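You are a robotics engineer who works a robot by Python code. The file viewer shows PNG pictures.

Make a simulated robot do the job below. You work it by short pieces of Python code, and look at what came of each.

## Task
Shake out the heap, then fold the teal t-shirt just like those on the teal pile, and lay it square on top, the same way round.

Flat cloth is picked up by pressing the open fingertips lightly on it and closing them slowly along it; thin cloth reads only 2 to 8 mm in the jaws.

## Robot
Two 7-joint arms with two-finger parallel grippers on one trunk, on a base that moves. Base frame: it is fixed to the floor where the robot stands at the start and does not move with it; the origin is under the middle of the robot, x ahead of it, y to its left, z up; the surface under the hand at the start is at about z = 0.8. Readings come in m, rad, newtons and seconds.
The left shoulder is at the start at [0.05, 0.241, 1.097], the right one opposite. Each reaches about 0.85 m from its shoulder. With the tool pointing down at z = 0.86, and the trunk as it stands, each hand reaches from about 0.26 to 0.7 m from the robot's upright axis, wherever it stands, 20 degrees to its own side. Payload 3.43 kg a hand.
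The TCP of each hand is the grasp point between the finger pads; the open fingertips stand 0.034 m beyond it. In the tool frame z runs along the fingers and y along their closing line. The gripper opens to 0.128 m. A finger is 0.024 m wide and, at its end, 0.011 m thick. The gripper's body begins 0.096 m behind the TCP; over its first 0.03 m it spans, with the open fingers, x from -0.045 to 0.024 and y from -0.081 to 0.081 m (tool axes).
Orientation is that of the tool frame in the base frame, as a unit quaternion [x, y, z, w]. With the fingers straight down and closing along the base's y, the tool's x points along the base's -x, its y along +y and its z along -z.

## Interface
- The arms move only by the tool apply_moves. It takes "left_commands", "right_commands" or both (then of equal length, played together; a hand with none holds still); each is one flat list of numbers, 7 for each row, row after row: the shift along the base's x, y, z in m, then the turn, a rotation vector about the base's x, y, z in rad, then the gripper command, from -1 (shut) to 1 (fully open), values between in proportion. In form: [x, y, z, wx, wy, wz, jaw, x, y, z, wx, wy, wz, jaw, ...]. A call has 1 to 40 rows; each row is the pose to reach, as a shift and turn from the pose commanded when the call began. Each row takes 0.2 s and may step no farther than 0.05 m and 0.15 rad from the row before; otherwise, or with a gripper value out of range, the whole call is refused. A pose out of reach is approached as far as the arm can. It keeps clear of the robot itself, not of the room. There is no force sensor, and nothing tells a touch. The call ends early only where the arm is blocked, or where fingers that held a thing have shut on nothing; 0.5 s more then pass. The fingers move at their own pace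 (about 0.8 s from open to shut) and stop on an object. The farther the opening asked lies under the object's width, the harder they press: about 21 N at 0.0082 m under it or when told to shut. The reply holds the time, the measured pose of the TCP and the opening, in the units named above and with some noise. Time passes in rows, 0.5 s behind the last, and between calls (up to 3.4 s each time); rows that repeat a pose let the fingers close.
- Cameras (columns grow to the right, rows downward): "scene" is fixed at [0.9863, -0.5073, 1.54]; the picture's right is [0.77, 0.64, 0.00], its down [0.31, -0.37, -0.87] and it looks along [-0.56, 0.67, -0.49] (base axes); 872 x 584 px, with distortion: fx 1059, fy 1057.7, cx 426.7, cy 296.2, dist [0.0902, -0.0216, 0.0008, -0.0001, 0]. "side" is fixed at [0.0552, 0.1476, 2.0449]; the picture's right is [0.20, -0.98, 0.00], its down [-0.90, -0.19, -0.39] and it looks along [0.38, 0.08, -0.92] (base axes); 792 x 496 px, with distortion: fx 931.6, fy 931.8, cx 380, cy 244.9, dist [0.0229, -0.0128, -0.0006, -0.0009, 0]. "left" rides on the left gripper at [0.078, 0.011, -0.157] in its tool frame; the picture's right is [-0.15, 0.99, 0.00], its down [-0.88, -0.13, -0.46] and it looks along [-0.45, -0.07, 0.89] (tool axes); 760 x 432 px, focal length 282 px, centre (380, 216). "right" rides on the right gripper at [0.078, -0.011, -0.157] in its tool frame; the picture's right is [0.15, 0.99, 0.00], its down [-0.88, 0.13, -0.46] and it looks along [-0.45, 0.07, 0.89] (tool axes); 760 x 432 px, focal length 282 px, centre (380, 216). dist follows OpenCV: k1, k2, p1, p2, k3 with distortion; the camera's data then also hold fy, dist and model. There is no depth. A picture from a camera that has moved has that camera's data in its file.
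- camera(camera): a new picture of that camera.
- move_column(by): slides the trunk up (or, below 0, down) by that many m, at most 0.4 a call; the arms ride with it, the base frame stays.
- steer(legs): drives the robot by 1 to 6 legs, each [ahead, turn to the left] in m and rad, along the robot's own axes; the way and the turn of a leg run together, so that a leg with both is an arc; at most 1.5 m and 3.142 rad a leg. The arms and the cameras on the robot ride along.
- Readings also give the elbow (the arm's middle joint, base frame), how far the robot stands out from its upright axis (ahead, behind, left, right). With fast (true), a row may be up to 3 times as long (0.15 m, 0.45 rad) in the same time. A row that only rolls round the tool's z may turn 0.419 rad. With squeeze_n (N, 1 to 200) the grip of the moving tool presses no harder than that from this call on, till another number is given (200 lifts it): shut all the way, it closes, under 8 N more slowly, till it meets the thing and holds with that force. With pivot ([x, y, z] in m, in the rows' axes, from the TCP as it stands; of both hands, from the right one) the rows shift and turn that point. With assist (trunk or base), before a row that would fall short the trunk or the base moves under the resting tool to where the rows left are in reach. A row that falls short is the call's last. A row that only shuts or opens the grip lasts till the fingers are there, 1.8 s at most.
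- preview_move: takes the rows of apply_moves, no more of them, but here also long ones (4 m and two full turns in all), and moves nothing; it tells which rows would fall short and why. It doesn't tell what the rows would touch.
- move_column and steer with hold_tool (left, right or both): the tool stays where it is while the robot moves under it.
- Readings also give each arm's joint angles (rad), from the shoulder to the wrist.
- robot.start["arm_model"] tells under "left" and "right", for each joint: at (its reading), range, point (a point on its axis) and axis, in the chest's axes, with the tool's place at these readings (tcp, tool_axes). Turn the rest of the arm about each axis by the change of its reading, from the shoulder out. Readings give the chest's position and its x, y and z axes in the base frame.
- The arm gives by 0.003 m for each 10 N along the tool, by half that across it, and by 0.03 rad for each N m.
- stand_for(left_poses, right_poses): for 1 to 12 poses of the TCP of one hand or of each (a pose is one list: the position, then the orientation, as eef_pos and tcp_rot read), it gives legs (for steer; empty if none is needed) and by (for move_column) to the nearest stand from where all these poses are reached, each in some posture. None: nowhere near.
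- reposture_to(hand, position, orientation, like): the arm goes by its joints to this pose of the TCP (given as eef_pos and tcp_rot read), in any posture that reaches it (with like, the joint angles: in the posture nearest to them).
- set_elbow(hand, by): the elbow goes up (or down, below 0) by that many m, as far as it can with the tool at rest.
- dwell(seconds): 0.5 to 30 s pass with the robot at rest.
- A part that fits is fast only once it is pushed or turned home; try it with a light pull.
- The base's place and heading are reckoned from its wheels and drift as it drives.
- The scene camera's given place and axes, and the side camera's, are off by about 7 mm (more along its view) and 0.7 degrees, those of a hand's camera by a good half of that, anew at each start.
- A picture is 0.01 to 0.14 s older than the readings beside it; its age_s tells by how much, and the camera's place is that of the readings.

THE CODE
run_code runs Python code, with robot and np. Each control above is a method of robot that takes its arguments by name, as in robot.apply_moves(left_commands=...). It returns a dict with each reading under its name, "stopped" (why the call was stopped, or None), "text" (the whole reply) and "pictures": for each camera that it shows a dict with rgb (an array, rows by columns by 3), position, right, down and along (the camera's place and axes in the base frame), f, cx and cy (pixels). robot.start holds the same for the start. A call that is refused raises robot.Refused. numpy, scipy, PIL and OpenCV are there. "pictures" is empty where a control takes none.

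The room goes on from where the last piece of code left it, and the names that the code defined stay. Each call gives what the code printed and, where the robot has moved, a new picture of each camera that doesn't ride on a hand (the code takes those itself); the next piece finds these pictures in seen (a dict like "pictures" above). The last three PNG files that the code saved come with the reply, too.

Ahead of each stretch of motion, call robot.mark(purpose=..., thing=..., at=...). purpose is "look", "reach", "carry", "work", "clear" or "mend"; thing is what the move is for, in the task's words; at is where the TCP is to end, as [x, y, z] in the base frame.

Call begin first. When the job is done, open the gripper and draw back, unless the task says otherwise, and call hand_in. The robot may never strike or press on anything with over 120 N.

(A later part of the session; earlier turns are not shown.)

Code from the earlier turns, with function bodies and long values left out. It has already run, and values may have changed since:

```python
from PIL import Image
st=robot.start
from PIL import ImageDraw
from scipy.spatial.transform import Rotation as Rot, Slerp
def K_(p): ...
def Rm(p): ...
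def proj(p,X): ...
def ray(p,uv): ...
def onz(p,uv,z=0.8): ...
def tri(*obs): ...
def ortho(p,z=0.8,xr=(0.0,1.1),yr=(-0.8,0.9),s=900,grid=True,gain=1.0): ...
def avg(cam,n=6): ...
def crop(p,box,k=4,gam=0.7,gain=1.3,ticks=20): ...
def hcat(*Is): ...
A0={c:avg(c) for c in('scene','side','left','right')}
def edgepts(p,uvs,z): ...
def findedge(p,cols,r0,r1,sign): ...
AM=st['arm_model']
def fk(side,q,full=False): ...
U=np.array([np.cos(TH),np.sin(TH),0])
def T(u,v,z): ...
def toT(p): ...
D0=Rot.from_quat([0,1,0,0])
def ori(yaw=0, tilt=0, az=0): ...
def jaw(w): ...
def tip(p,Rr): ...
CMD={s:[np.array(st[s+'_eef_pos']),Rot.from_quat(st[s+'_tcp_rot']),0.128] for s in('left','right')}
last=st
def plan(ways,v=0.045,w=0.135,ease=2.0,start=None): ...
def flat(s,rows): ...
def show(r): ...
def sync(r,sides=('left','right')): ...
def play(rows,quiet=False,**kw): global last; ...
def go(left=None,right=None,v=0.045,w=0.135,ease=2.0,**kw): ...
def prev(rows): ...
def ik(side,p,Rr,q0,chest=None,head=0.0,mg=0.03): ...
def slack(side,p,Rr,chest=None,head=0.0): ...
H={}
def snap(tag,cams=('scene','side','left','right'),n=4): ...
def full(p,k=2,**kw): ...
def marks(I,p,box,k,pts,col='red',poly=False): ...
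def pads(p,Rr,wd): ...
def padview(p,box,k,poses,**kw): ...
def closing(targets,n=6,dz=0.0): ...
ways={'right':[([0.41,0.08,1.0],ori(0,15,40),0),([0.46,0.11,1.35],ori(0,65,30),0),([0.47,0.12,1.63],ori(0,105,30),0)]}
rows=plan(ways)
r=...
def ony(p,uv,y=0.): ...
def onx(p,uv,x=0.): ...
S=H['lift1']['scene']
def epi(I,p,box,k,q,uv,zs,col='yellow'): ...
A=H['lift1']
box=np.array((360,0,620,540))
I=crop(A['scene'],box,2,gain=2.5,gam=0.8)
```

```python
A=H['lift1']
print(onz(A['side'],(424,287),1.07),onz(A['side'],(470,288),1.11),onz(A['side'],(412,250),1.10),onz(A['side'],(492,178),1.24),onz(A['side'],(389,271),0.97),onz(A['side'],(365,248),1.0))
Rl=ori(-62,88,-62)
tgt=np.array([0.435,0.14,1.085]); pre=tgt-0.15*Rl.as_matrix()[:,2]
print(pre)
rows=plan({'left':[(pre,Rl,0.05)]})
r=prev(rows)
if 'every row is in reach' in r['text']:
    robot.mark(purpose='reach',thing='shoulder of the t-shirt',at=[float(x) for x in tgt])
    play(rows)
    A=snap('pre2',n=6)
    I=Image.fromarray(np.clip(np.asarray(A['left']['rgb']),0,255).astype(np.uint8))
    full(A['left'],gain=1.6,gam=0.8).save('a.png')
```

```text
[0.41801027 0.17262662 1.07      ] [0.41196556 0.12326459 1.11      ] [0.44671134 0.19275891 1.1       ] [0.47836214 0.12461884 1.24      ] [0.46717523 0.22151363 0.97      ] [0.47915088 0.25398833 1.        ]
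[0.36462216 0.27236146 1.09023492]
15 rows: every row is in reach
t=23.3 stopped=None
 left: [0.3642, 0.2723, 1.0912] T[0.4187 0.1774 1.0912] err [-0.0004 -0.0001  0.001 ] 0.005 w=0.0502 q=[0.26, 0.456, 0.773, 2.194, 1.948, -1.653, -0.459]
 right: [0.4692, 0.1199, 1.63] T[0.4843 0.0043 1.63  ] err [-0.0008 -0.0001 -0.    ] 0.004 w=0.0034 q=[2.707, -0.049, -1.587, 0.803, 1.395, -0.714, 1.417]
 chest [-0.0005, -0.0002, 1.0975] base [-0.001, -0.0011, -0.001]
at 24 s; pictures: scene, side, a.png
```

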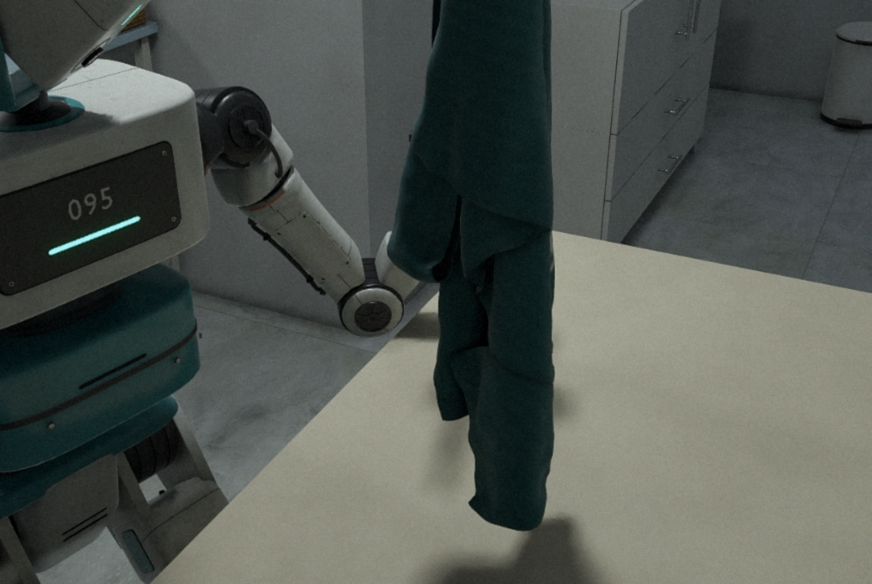

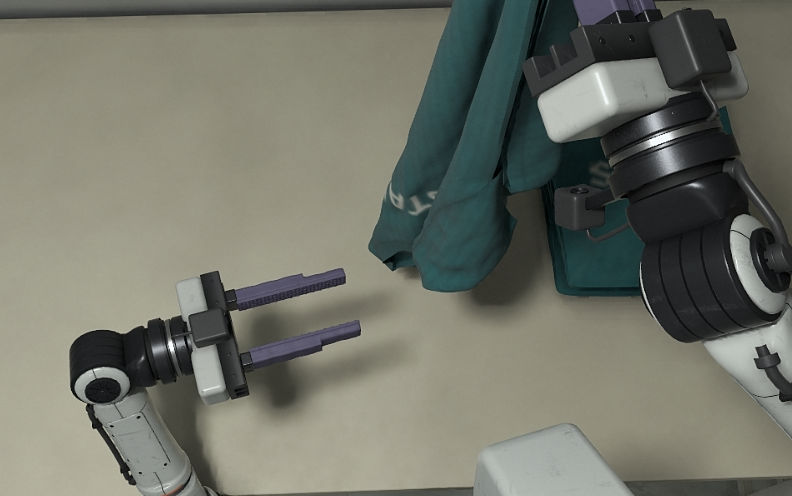

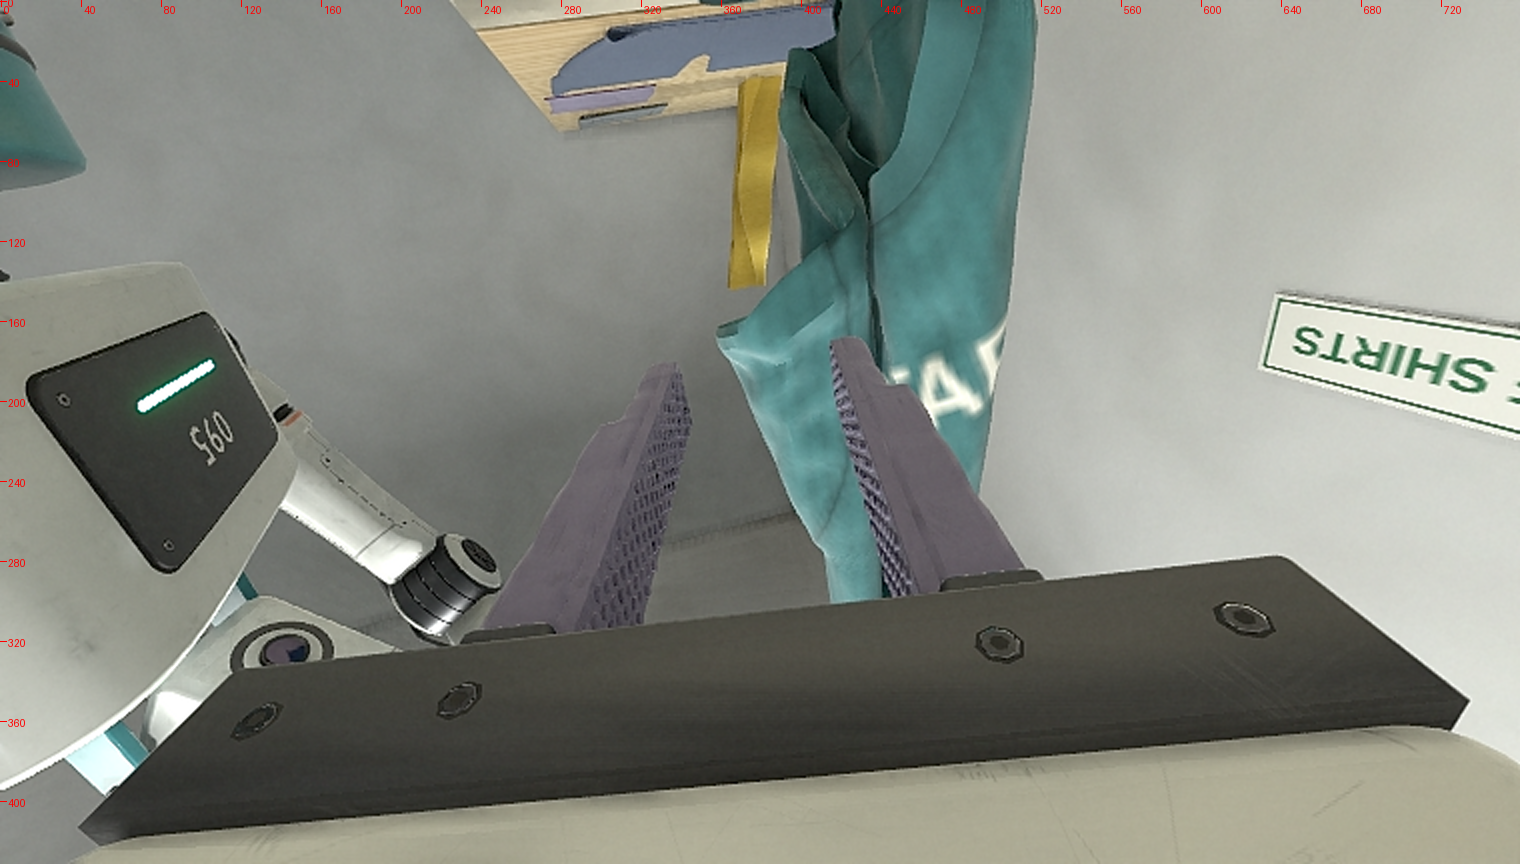

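```python
A=snap('pre2',n=8)
hcat(crop(A['left'],(340,20,520,300),4,gain=1.7,gam=0.9),crop(A['side'],(355,140,535,305),5,gain=1.9,gam=1.0)).save('a.png')
crop(A['scene'],(370,100,570,440),3,gain=3.5,gam=0.9).save('b.png')
```

```text
at 24 s; pictures: a.png, b.png
```

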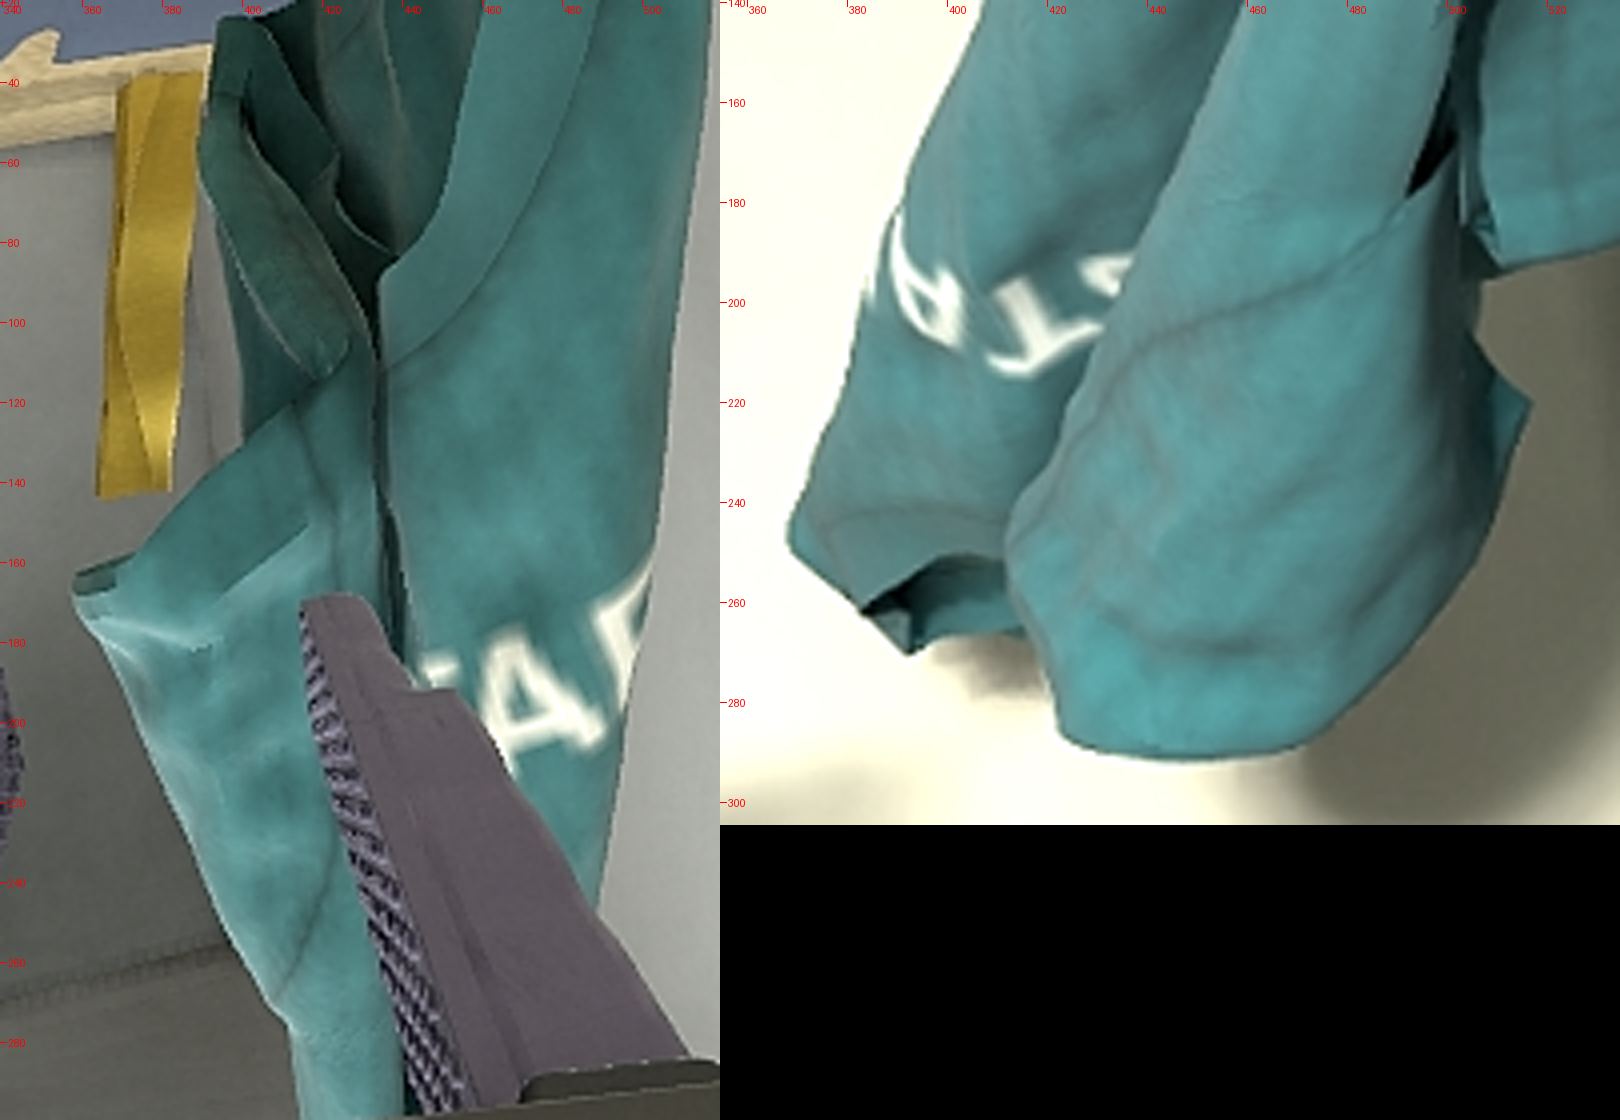

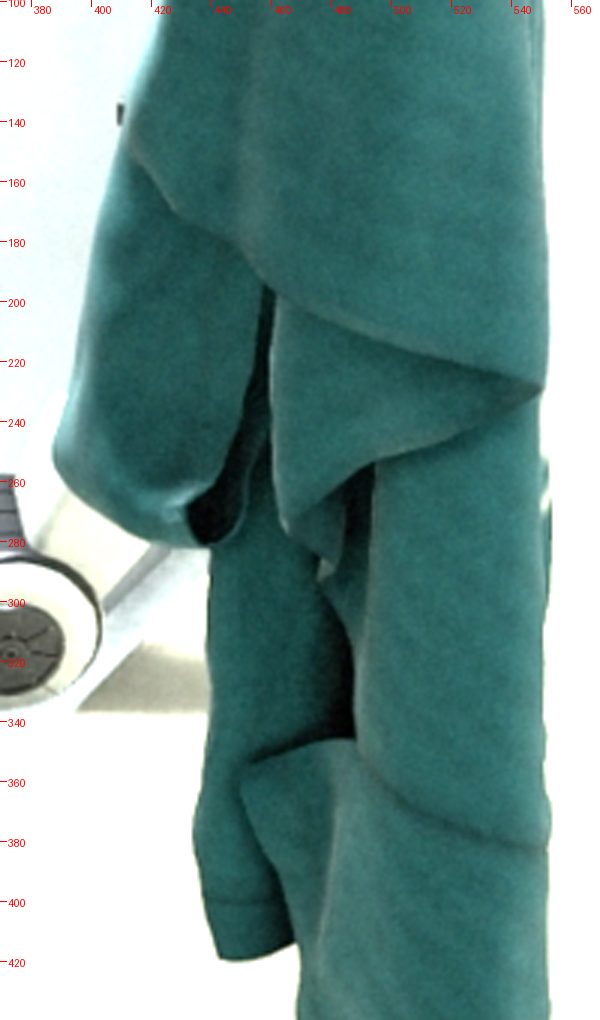

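```python
def epid(I,p,box,k,q,uv,ds,col='yellow'):
    d=ImageDraw.Draw(I); P=np.array([q['position']+ray(q,uv)*t for t in ds]); w=(proj(p,P)-np.array(box[:2])+.5)*k
    d.line([tuple(x) for x in w],fill=col)
    for (x,y),t in zip(w,ds): d.ellipse([x-2,y-2,x+2,y+2],fill=col); d.text((x+2,y),f'{t:.2f}',fill=col)
bs=(355,140,535,305); bc=(370,130,540,400)
I1=crop(A['side'],bs,5,gain=1.9,gam=1.0); I2=crop(A['scene'],bc,4,gain=3.0,gam=0.9)
ds=np.arange(0.24,0.381,0.02)
for uv,c in (((413,120),'red'),((422,150),'yellow'),((422,240),'blue'),((358,167),'magenta'),((388,179),'orange'),((435,90),'black')):
    epid(I1,A['side'],bs,5,A['left'],uv,ds,c); epid(I2,A['scene'],bc,4,A['left'],uv,ds,c)
    print(c,np.round([A['left']['position']+ray(A['left'],uv)*t for t in(0.26,0.28,0.30,0.32)],3).tolist())
hcat(I1,I2).save('a.png')
```

```text
red [[0.441, 0.201, 1.051], [0.452, 0.185, 1.053], [0.463, 0.168, 1.056], [0.474, 0.152, 1.058]]
yellow [[0.443, 0.208, 1.077], [0.454, 0.192, 1.081], [0.465, 0.176, 1.086], [0.476, 0.16, 1.09]]
blue [[0.421, 0.229, 1.151], [0.43, 0.215, 1.161], [0.439, 0.2, 1.172], [0.448, 0.186, 1.182]]
magenta [[0.391, 0.182, 1.083], [0.397, 0.164, 1.088], [0.404, 0.146, 1.093], [0.411, 0.128, 1.098]]
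orange [[0.412, 0.196, 1.097], [0.42, 0.179, 1.104], [0.429, 0.162, 1.11], [0.438, 0.145, 1.116]]
black [[0.459, 0.212, 1.03], [0.471, 0.196, 1.031], [0.483, 0.18, 1.032], [0.495, 0.164, 1.033]]
at 24 s; pictures: a.png
```

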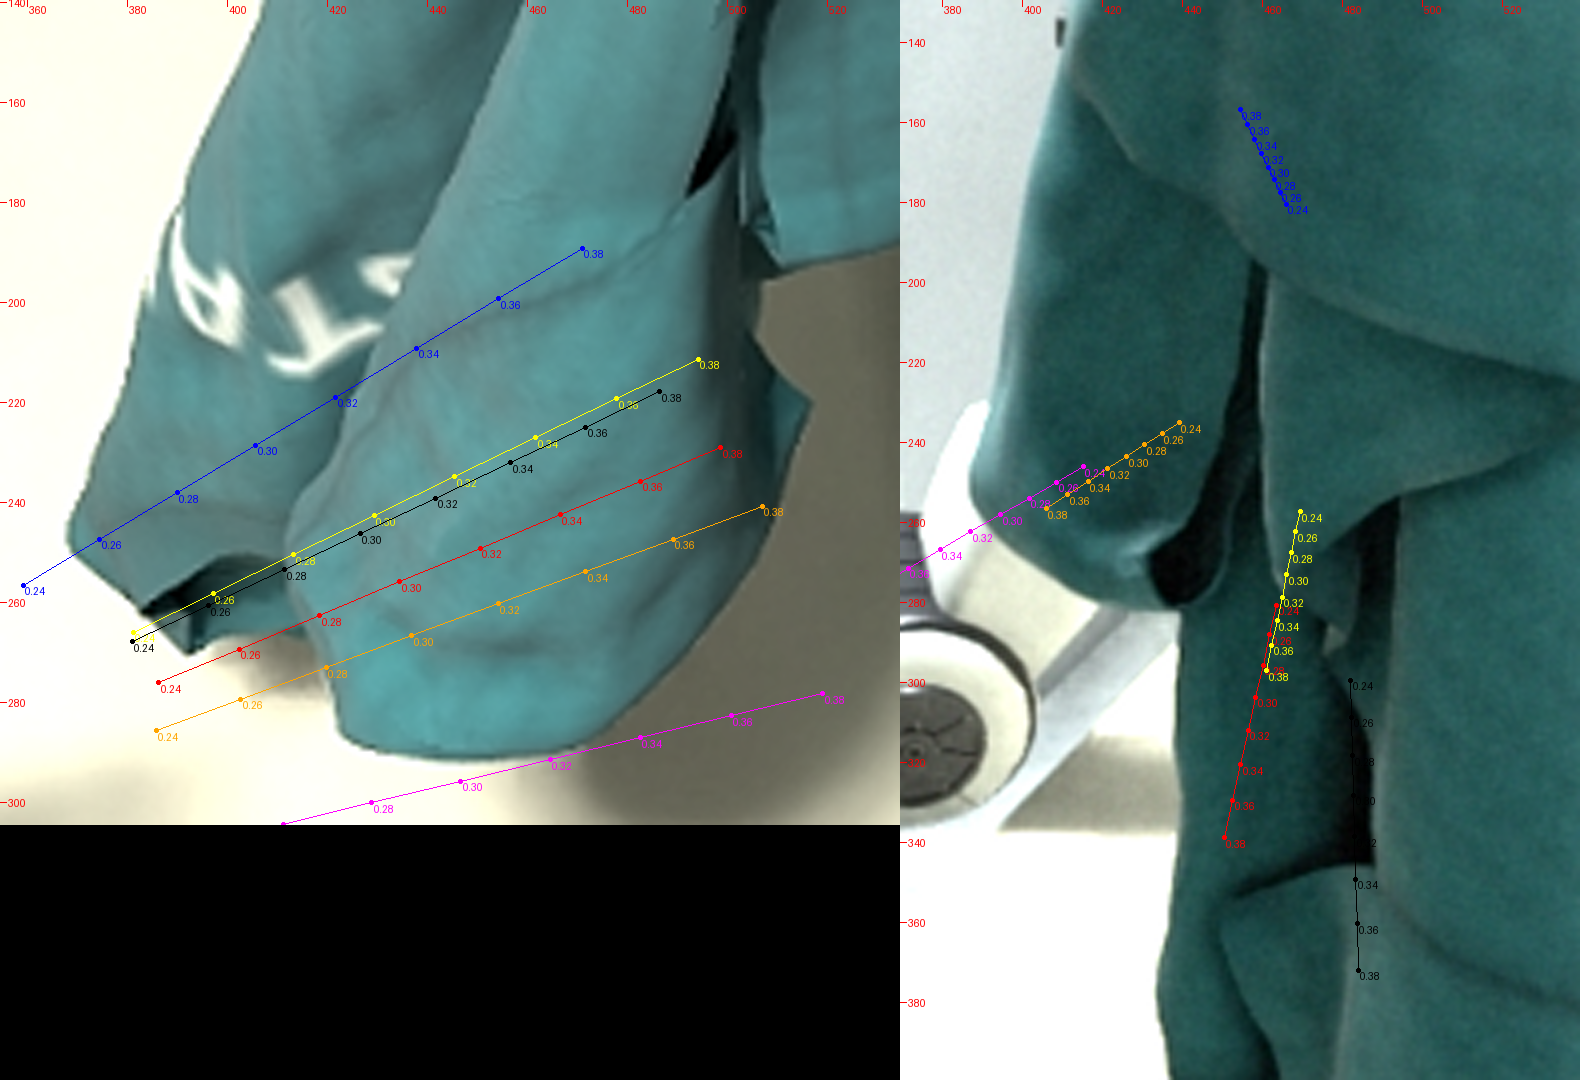

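```python
print('A letter',tri((A['left'],(468,178)),(A['side'],(398,207))))
Rl=ori(-52,100,-52); zl=Rl.as_matrix()[:,2]
sp=np.array([0.456,0.182,1.066])
go(left=[(tip(sp-0.035*zl,Rl),Rl,0.04)],v=0.03)
B=snap('pre2b',n=6)
hcat(padview(B['left'],(300,60,500,300),4,[(tip(sp+0.0*zl,Rl),Rl,0.04)],gain=1.7,gam=0.9),crop(B['side'],(355,160,535,325),5,gain=1.9,gam=1.0)).save('a.png')
```

```text
A letter (array([0.4882192 , 0.21684654, 1.11370468]), [0.2, 0.2])
STOPPED time: 24.5
left_eef_pos: [0.3653, 0.2706, 1.0903]
left_tcp_rot: [0.369, 0.614, -0.355, 0.6]
left_width: 0.0452
left_joint angles: [0.257, 0.447, 0.771, 2.197, 1.939, -1.646, -0.466]
left_elbow: [0.133, 0.388, 0.836]
right_eef_pos: [0.4689, 0.119, 1.6302]
right_tcp_rot: [0.002, 0.609, 0.398, 0.686]
right_width: 0.0034
right_joint angles: [2.707, -0.047, -1.587, 0.803, 1.395, -0.714, 1.417]
right_elbow: [0.18, -0.206, 1.377]
left joints allow a turn about the tool's z of: [2.618, -4.189]
trunk travel left (down, up): [-0.269, 0.132]
robot x, y, heading: [-0.0009, -0.0011, -0.001]
stands out: [0.5, 0.28, 0.53, 0.3]
chest position: [-0.0008, -0.0005, 1.0974]
chest axes: [[1.0, 0.0001, 0.0009], [-0.0001, 1.0, 0.0007], [-0.0009, -0.0007, 1.0]]
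stopped in row 2 (left hand): the arm was blocked; the commanded pose is now the measured one
t=24.5 stopped=stopped in row 2 (left hand): the arm was blocked; the commanded pose is now the measured one
 left: [0.3653, 0.2706, 1.0903] T[0.4194 0.1755 1.0903] err [-0.0489  0.0351  0.0363] 0.262 w=0.0452 q=[0.257, 0.447, 0.771, 2.197, 1.939, -1.646, -0.466]
 right: [0.4689, 0.119, 1.6302] T[0.4838 0.0035 1.6302] err [-0.0011 -0.001   0.0002] 0.005 w=0.0034 q=[2.707, -0.047, -1.587, 0.803, 1.395, -0.714, 1.417]
 chest [-0.0008, -0.0005, 1.0974] base [-0.0009, -0.0011, -0.001]
at 25 s; pictures: scene, side, a.png
```

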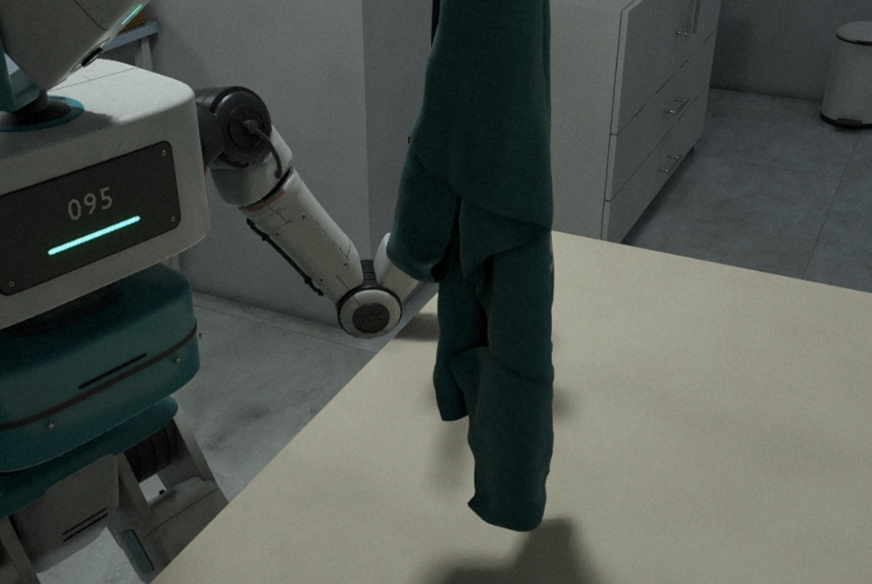

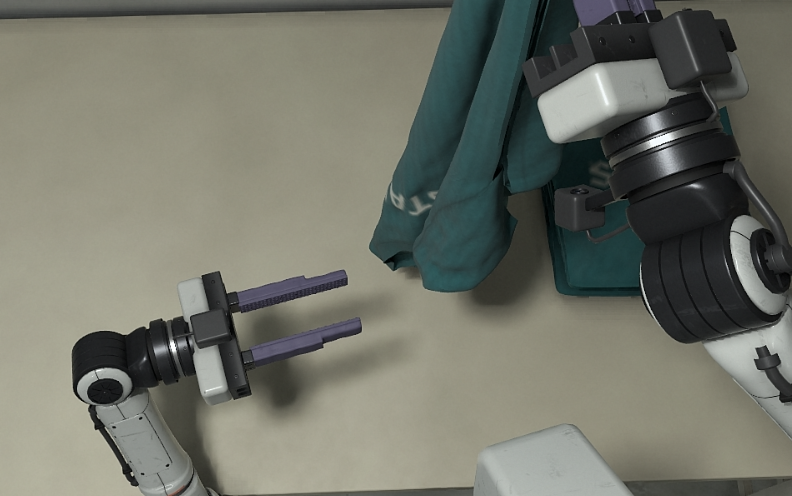

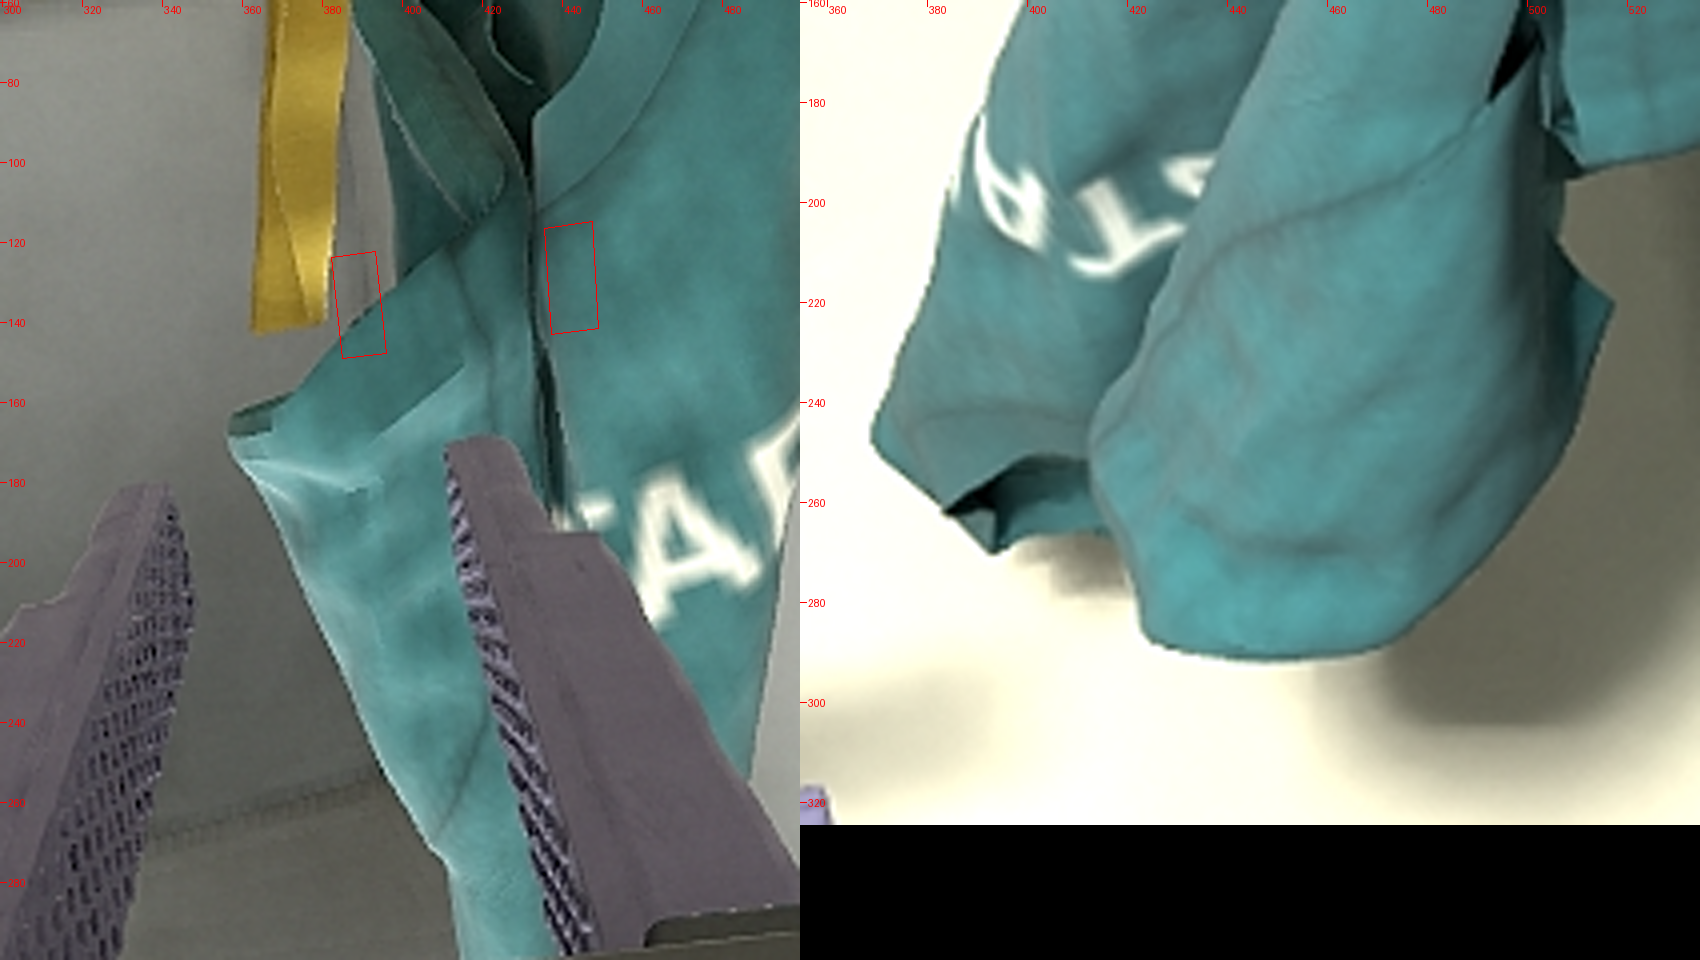

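```python
def simrows(side,rows,q0=None,chest=None,head=None,sub=2):
    q=np.array(last[side+'_joint angles'] if q0 is None else q0,float); chest=np.array(last['chest position'] if chest is None else chest)
    head=last['robot x, y, heading'][2] if head is None else head
    Rh=Rot.from_euler('z',head); rg=np.array(AM[side]['range']); out=[]
    for p,Rr,_ in rows:
        pl=Rh.inv().apply(p-chest); Rl_=(Rh.inv()*Rr).as_matrix()
        for it in range(25):
            P,Tm,pts,axs=fk(side,q,True)
            e=np.r_[pl-P,0.3*Rot.from_matrix(Rl_@Tm.T).as_rotvec()]
            if np.linalg.norm(e)<3e-4: break
            J=np.vstack([np.cross(axs,P-pts).T,0.3*axs.T]); free=np.ones(7)
            for k in range(3):
                Jf=J*free; dq=Jf.T@np.linalg.solve(Jf@Jf.T+1e-4*np.eye(6),e)
                bad=((q+dq*0.4<rg[:,0]+0.03)&(dq<0))|((q+dq*0.4>rg[:,1]-0.03)&(dq>0))
                if not bad.any(): break
                free[bad]=0
            q=np.clip(q+dq*min(0.5,0.1/max(1e-6,abs(dq).max())),rg[:,0]+0.02,rg[:,1]-0.02)
        out.append((q.copy(),Rh.apply(pts[3])+chest,Rh.apply(pts[5])+chest,float(np.linalg.norm(e))))
    return out
def elb(rows,**kw):
    for s,x in rows.items():
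        o=simrows(s,x,**kw); E_=np.array([a[1] for a in o]); print(s,'elbow z min %.3f'%E_[:,2].min(),'end',np.round(E_[-1],3),'max err %.4f'%max(a[3] for a in o),'q end',np.round(o[-1][0],2))
test=plan({'left':[(pre,ori(-62,88,-62),0.05)]},start={'left':[np.array(st['left_eef_pos']),D0,0.128]})
elb(test,q0=st['left_joint angles'])
robot.mark(purpose='mend',thing='lift the left elbow off the table edge',at=[float(x) for x in CMD['left'][0]])
last=robot.set_elbow(hand='left',by=0.22); print(last['text'])
```

```text
left elbow z min 0.837 end [0.146 0.38  0.837] max err 0.0002 q end [ 0.3   0.42  0.78  2.19  1.92 -1.71 -0.44]
time: 27.0
left_eef_pos: [0.3665, 0.2717, 1.0904]
left_tcp_rot: [0.368, 0.615, -0.354, 0.601]
left_width: 0.0452
left_joint angles: [-1.1, 1.176, 1.223, 2.199, 2.852, -0.838, -1.311]
left_elbow: [-0.037, 0.535, 1.046]
right_eef_pos: [0.4705, 0.1197, 1.6298]
right_tcp_rot: [0.002, 0.61, 0.397, 0.686]
right_width: 0.0034
right_joint angles: [2.709, -0.045, -1.59, 0.81, 1.391, -0.714, 1.422]
right_elbow: [0.18, -0.207, 1.378]
trunk travel left (down, up): [-0.269, 0.132]
robot x, y, heading: [-0.0009, -0.0011, -0.001]
stands out: [0.51, 0.28, 0.59, 0.29]
chest position: [0.0001, 0.0, 1.0982]
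chest axes: [[1.0, 0.0, -0.0001], [0.0, 1.0, 0.0], [0.0001, 0.0, 1.0]]
at 27 s; pictures: scene, side
```

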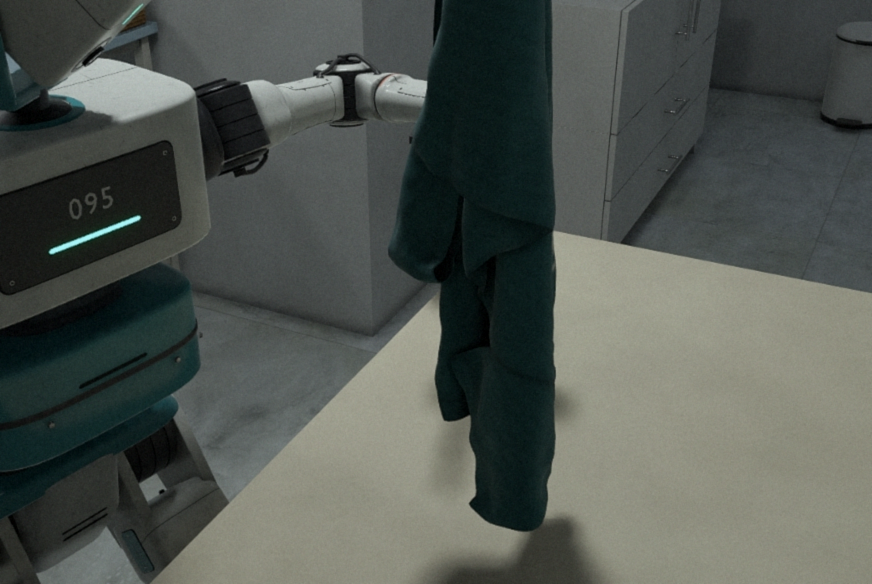

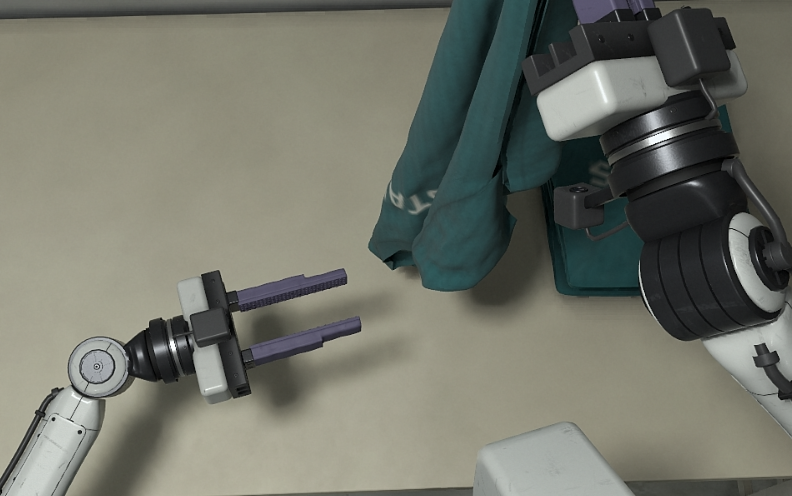

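```python
def safe(rows,zmin=0.90,**kw):
    ok=True
    for s,x in rows.items():
        o=simrows(s,x,**kw); E_=np.array([a[1] for a in o]); W_=np.array([a[2] for a in o])
        bad=(E_[:,2]<zmin)&(E_@U>0.17)
        print(s,'elbow zmin %.3f wrist zmin %.3f'%(E_[:,2].min(),W_[:,2].min()),'elbow end',np.round(E_[-1],3),'err %.4f'%max(a[3] for a in o),'q',np.round(o[-1][0],2))
        ok&=not bad.any()
    r=prev(rows); return ok and 'every row is in reach' in r['text']
CMD['left'][2]=0.045
rows=plan({'left':[(tip(sp-0.035*zl,Rl),Rl,0.04)]},v=0.03)
if safe(rows):
    robot.mark(purpose='reach',thing='shoulder of the t-shirt',at=[float(x) for x in sp])
    play(rows)
    B=snap('pre2b',n=6)
    hcat(padview(B['left'],(300,60,500,300),4,[(tip(sp+0.0*zl,Rl),Rl,0.04)],gain=1.7,gam=0.9),crop(B['side'],(355,160,535,325),5,gain=1.9,gam=1.0)).save('a.png')
```

```text
left elbow zmin 0.977 wrist zmin 1.013 elbow end [-0.01   0.521  0.977] err 0.0003 q [-0.59  1.09  0.51  2.26  2.84 -0.49 -1.58]
4 rows: every row is in reach
t=28.5 stopped=None
 left: [0.4151, 0.2365, 1.054] T[0.4596 0.1305 1.054 ] err [ 0.0009  0.001  -0.    ] 0.006 w=0.0403 q=[-0.593, 1.101, 0.51, 2.262, 2.862, -0.485, -1.593]
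 right: [0.4704, 0.1199, 1.6297] T[0.4854 0.0041 1.6297] err [ 0.0015  0.0009 -0.0005] 0.002 w=0.0034 q=[2.709, -0.047, -1.588, 0.806, 1.393, -0.714, 1.419]
 chest [0.0002, 0.0, 1.0978] base [-0.0009, -0.0011, -0.001]
at 29 s; pictures: scene, side, a.png
```

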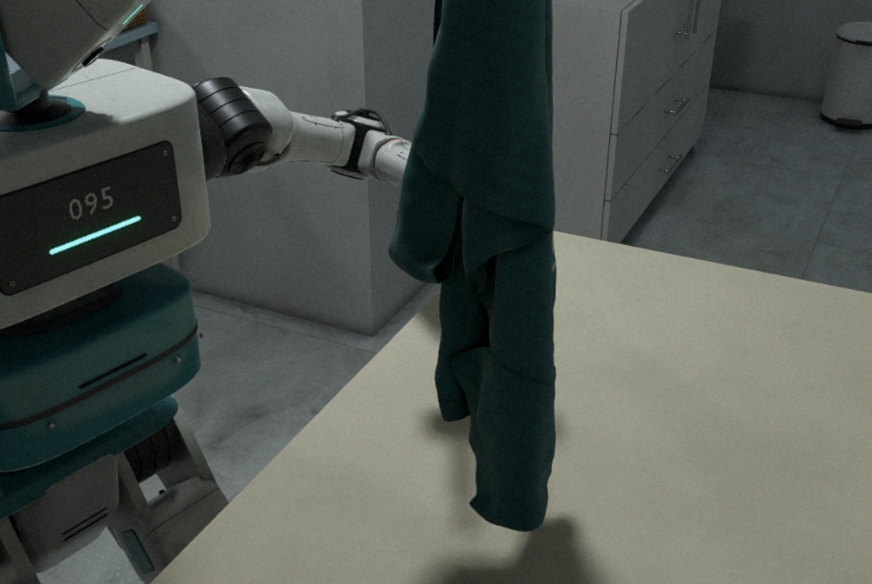

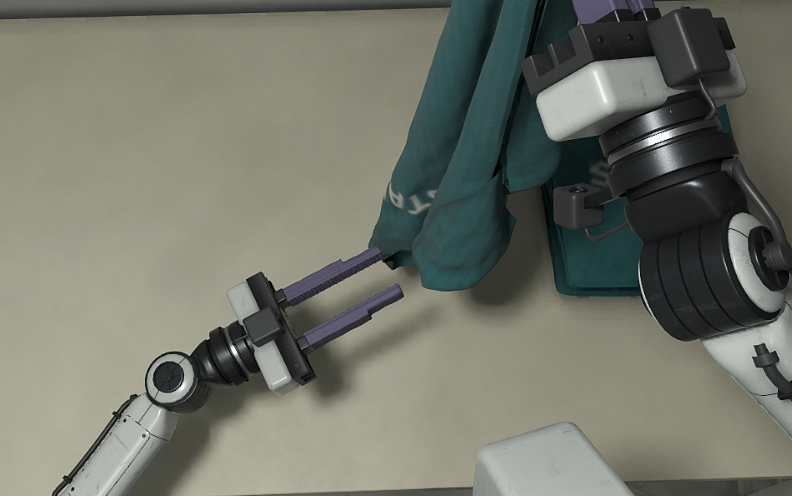

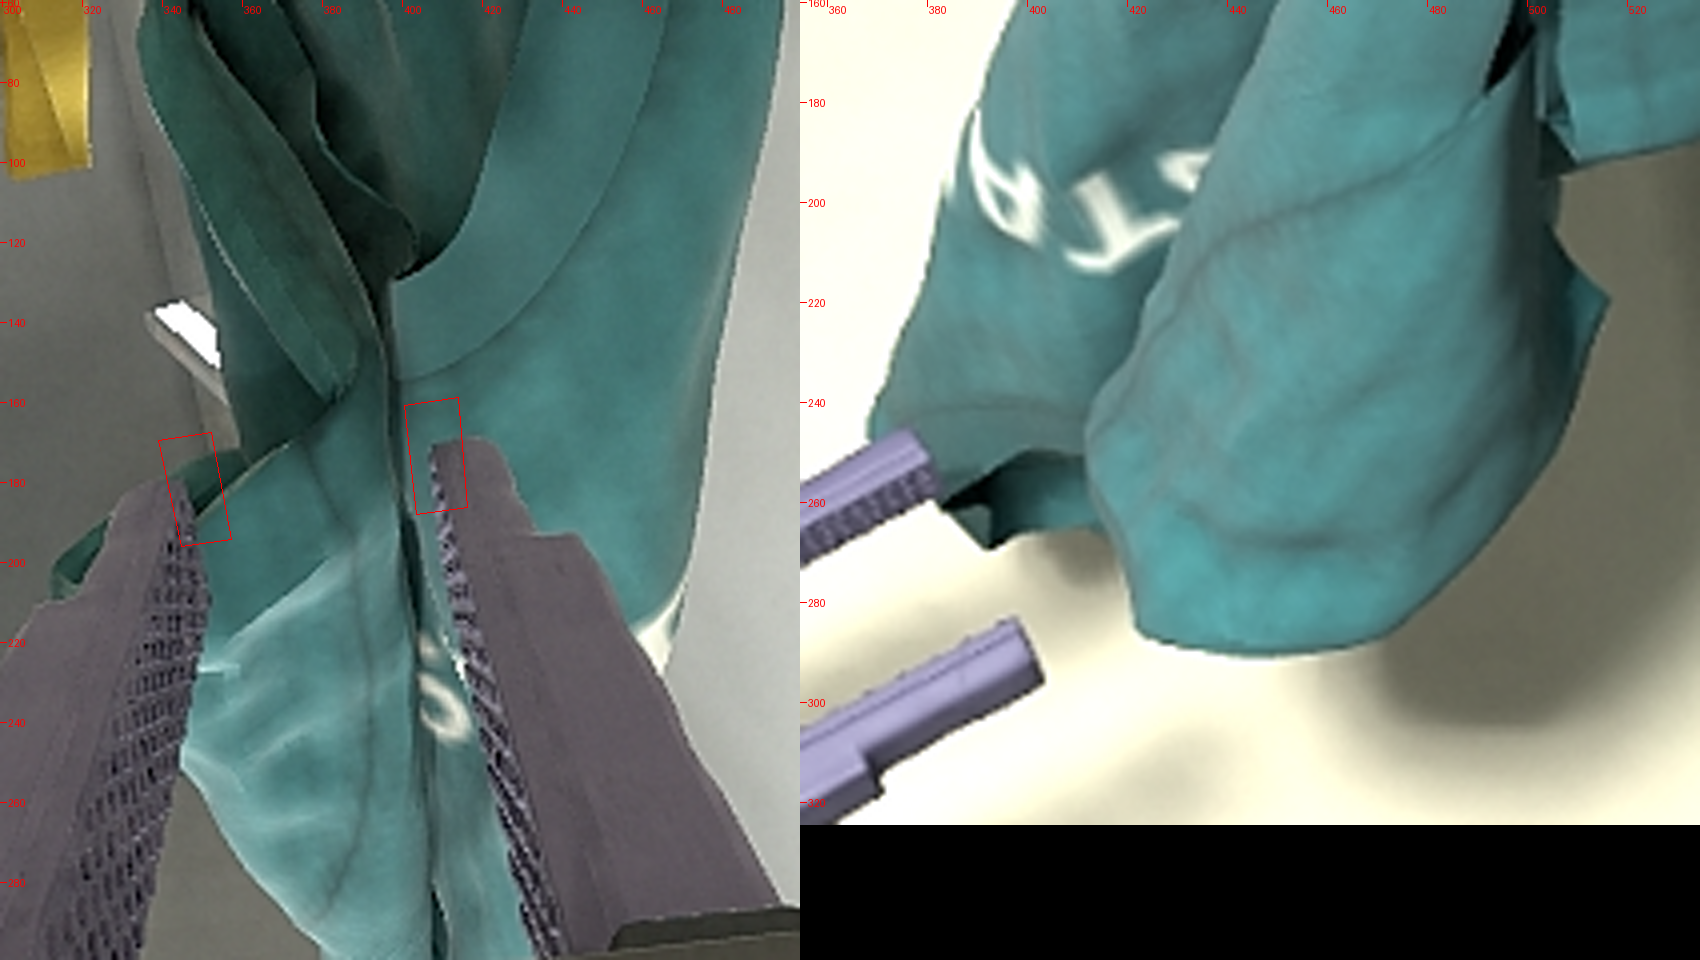

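```python
M=CMD['left'][1].as_matrix(); t0=CMD['left'][0]+0.034*M[:,2]
for nm,a,b in (('shoulder',(413,120),(375,167.5)),('kink',(422,150),(388,192)),('collar seam',(436,112),(398,155)),('rib corner',(435,89),(397,130)),('junction',(421,113),(383,159)),('bulge',(388,179),(349,226)),('fold edge',(433,135),(396,178))):
    X,e=tri((A['left'],a),(B['left'],b)); print(nm,np.round(X,4),'tool',np.round(M.T@(X-t0),4),e)
crop(B['left'],(320,110,440,240),8,gain=2.2,gam=1.0,ticks=10).save('a.png')
```

```text
shoulder [0.4521 0.1851 1.0534] tool [ 0.0116 -0.0012  0.0281] [0.1, 0.1]
kink [0.4634 0.1808 1.0845] tool [-0.0173  0.0051  0.0436] [1.1, 1.2]
collar seam [0.4747 0.1893 1.0504] tool [0.0164 0.0193 0.038 ] [0.8, 0.9]
rib corner [0.4769 0.1881 1.0305] tool [0.0364 0.0202 0.0368] [0.2, 0.2]
junction [0.4599 0.1871 1.0486] tool [0.0169 0.0063 0.0304] [0.1, 0.1]
bulge [0.4266 0.1659 1.1083] tool [-0.0426 -0.0331  0.0371] [0.5, 0.5]
fold edge [0.4713 0.1872 1.0712] tool [-0.0042  0.0152  0.0411] [0.6, 0.6]
at 29 s; pictures: a.png
```

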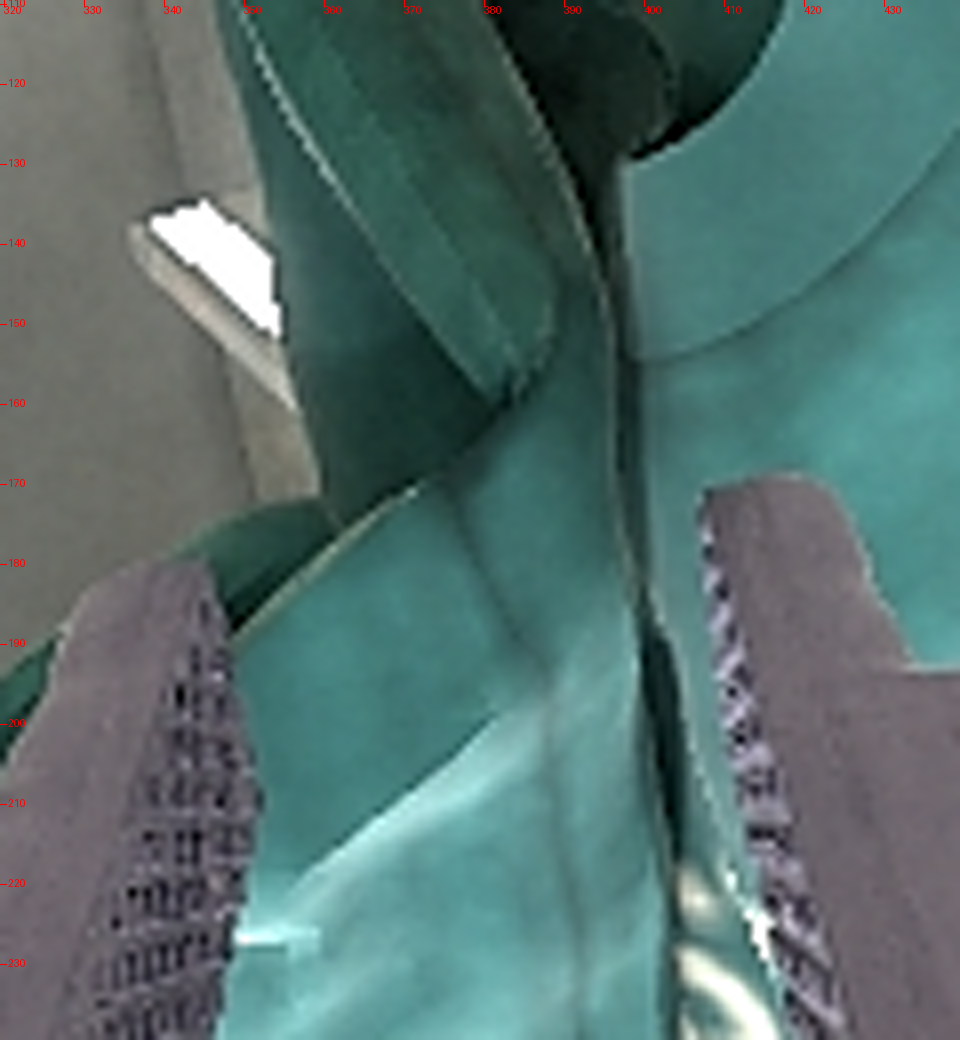

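```python
rows=plan({'left':[(CMD['left'][0]+M@np.array([0.004,-0.005,0.052]),None,0.04)]},v=0.02)
if safe(rows):
    play(rows)
    C=snap('pre2c',n=6)
    hcat(crop(C['left'],(300,90,480,290),5,gain=2.0,gam=0.9),crop(C['side'],(355,160,535,325),4,gain=1.9,gam=1.0)).save('a.png')
```

```text
left elbow zmin 0.976 wrist zmin 1.014 elbow end [0.043 0.528 0.978] err 0.0002 q [-0.23  1.17  0.12  2.27  2.84 -0.3  -1.6 ]
4 rows: every row is in reach
t=29.9 stopped=None
 left: [0.4427, 0.1922, 1.0593] T[0.4758 0.0809 1.0593] err [0.0005 0.0006 0.0002] 0.007 w=0.0403 q=[-0.211, 1.127, 0.133, 2.272, 2.676, -0.318, -1.436]
 right: [0.4703, 0.1199, 1.6297] T[0.4853 0.0041 1.6297] err [ 0.0014  0.0009 -0.0005] 0.002 w=0.0034 q=[2.709, -0.045, -1.59, 0.81, 1.391, -0.714, 1.422]
 chest [0.0001, 0.0, 1.0982] base [-0.0009, -0.0011, -0.001]
at 31 s; pictures: scene, side, a.png
```

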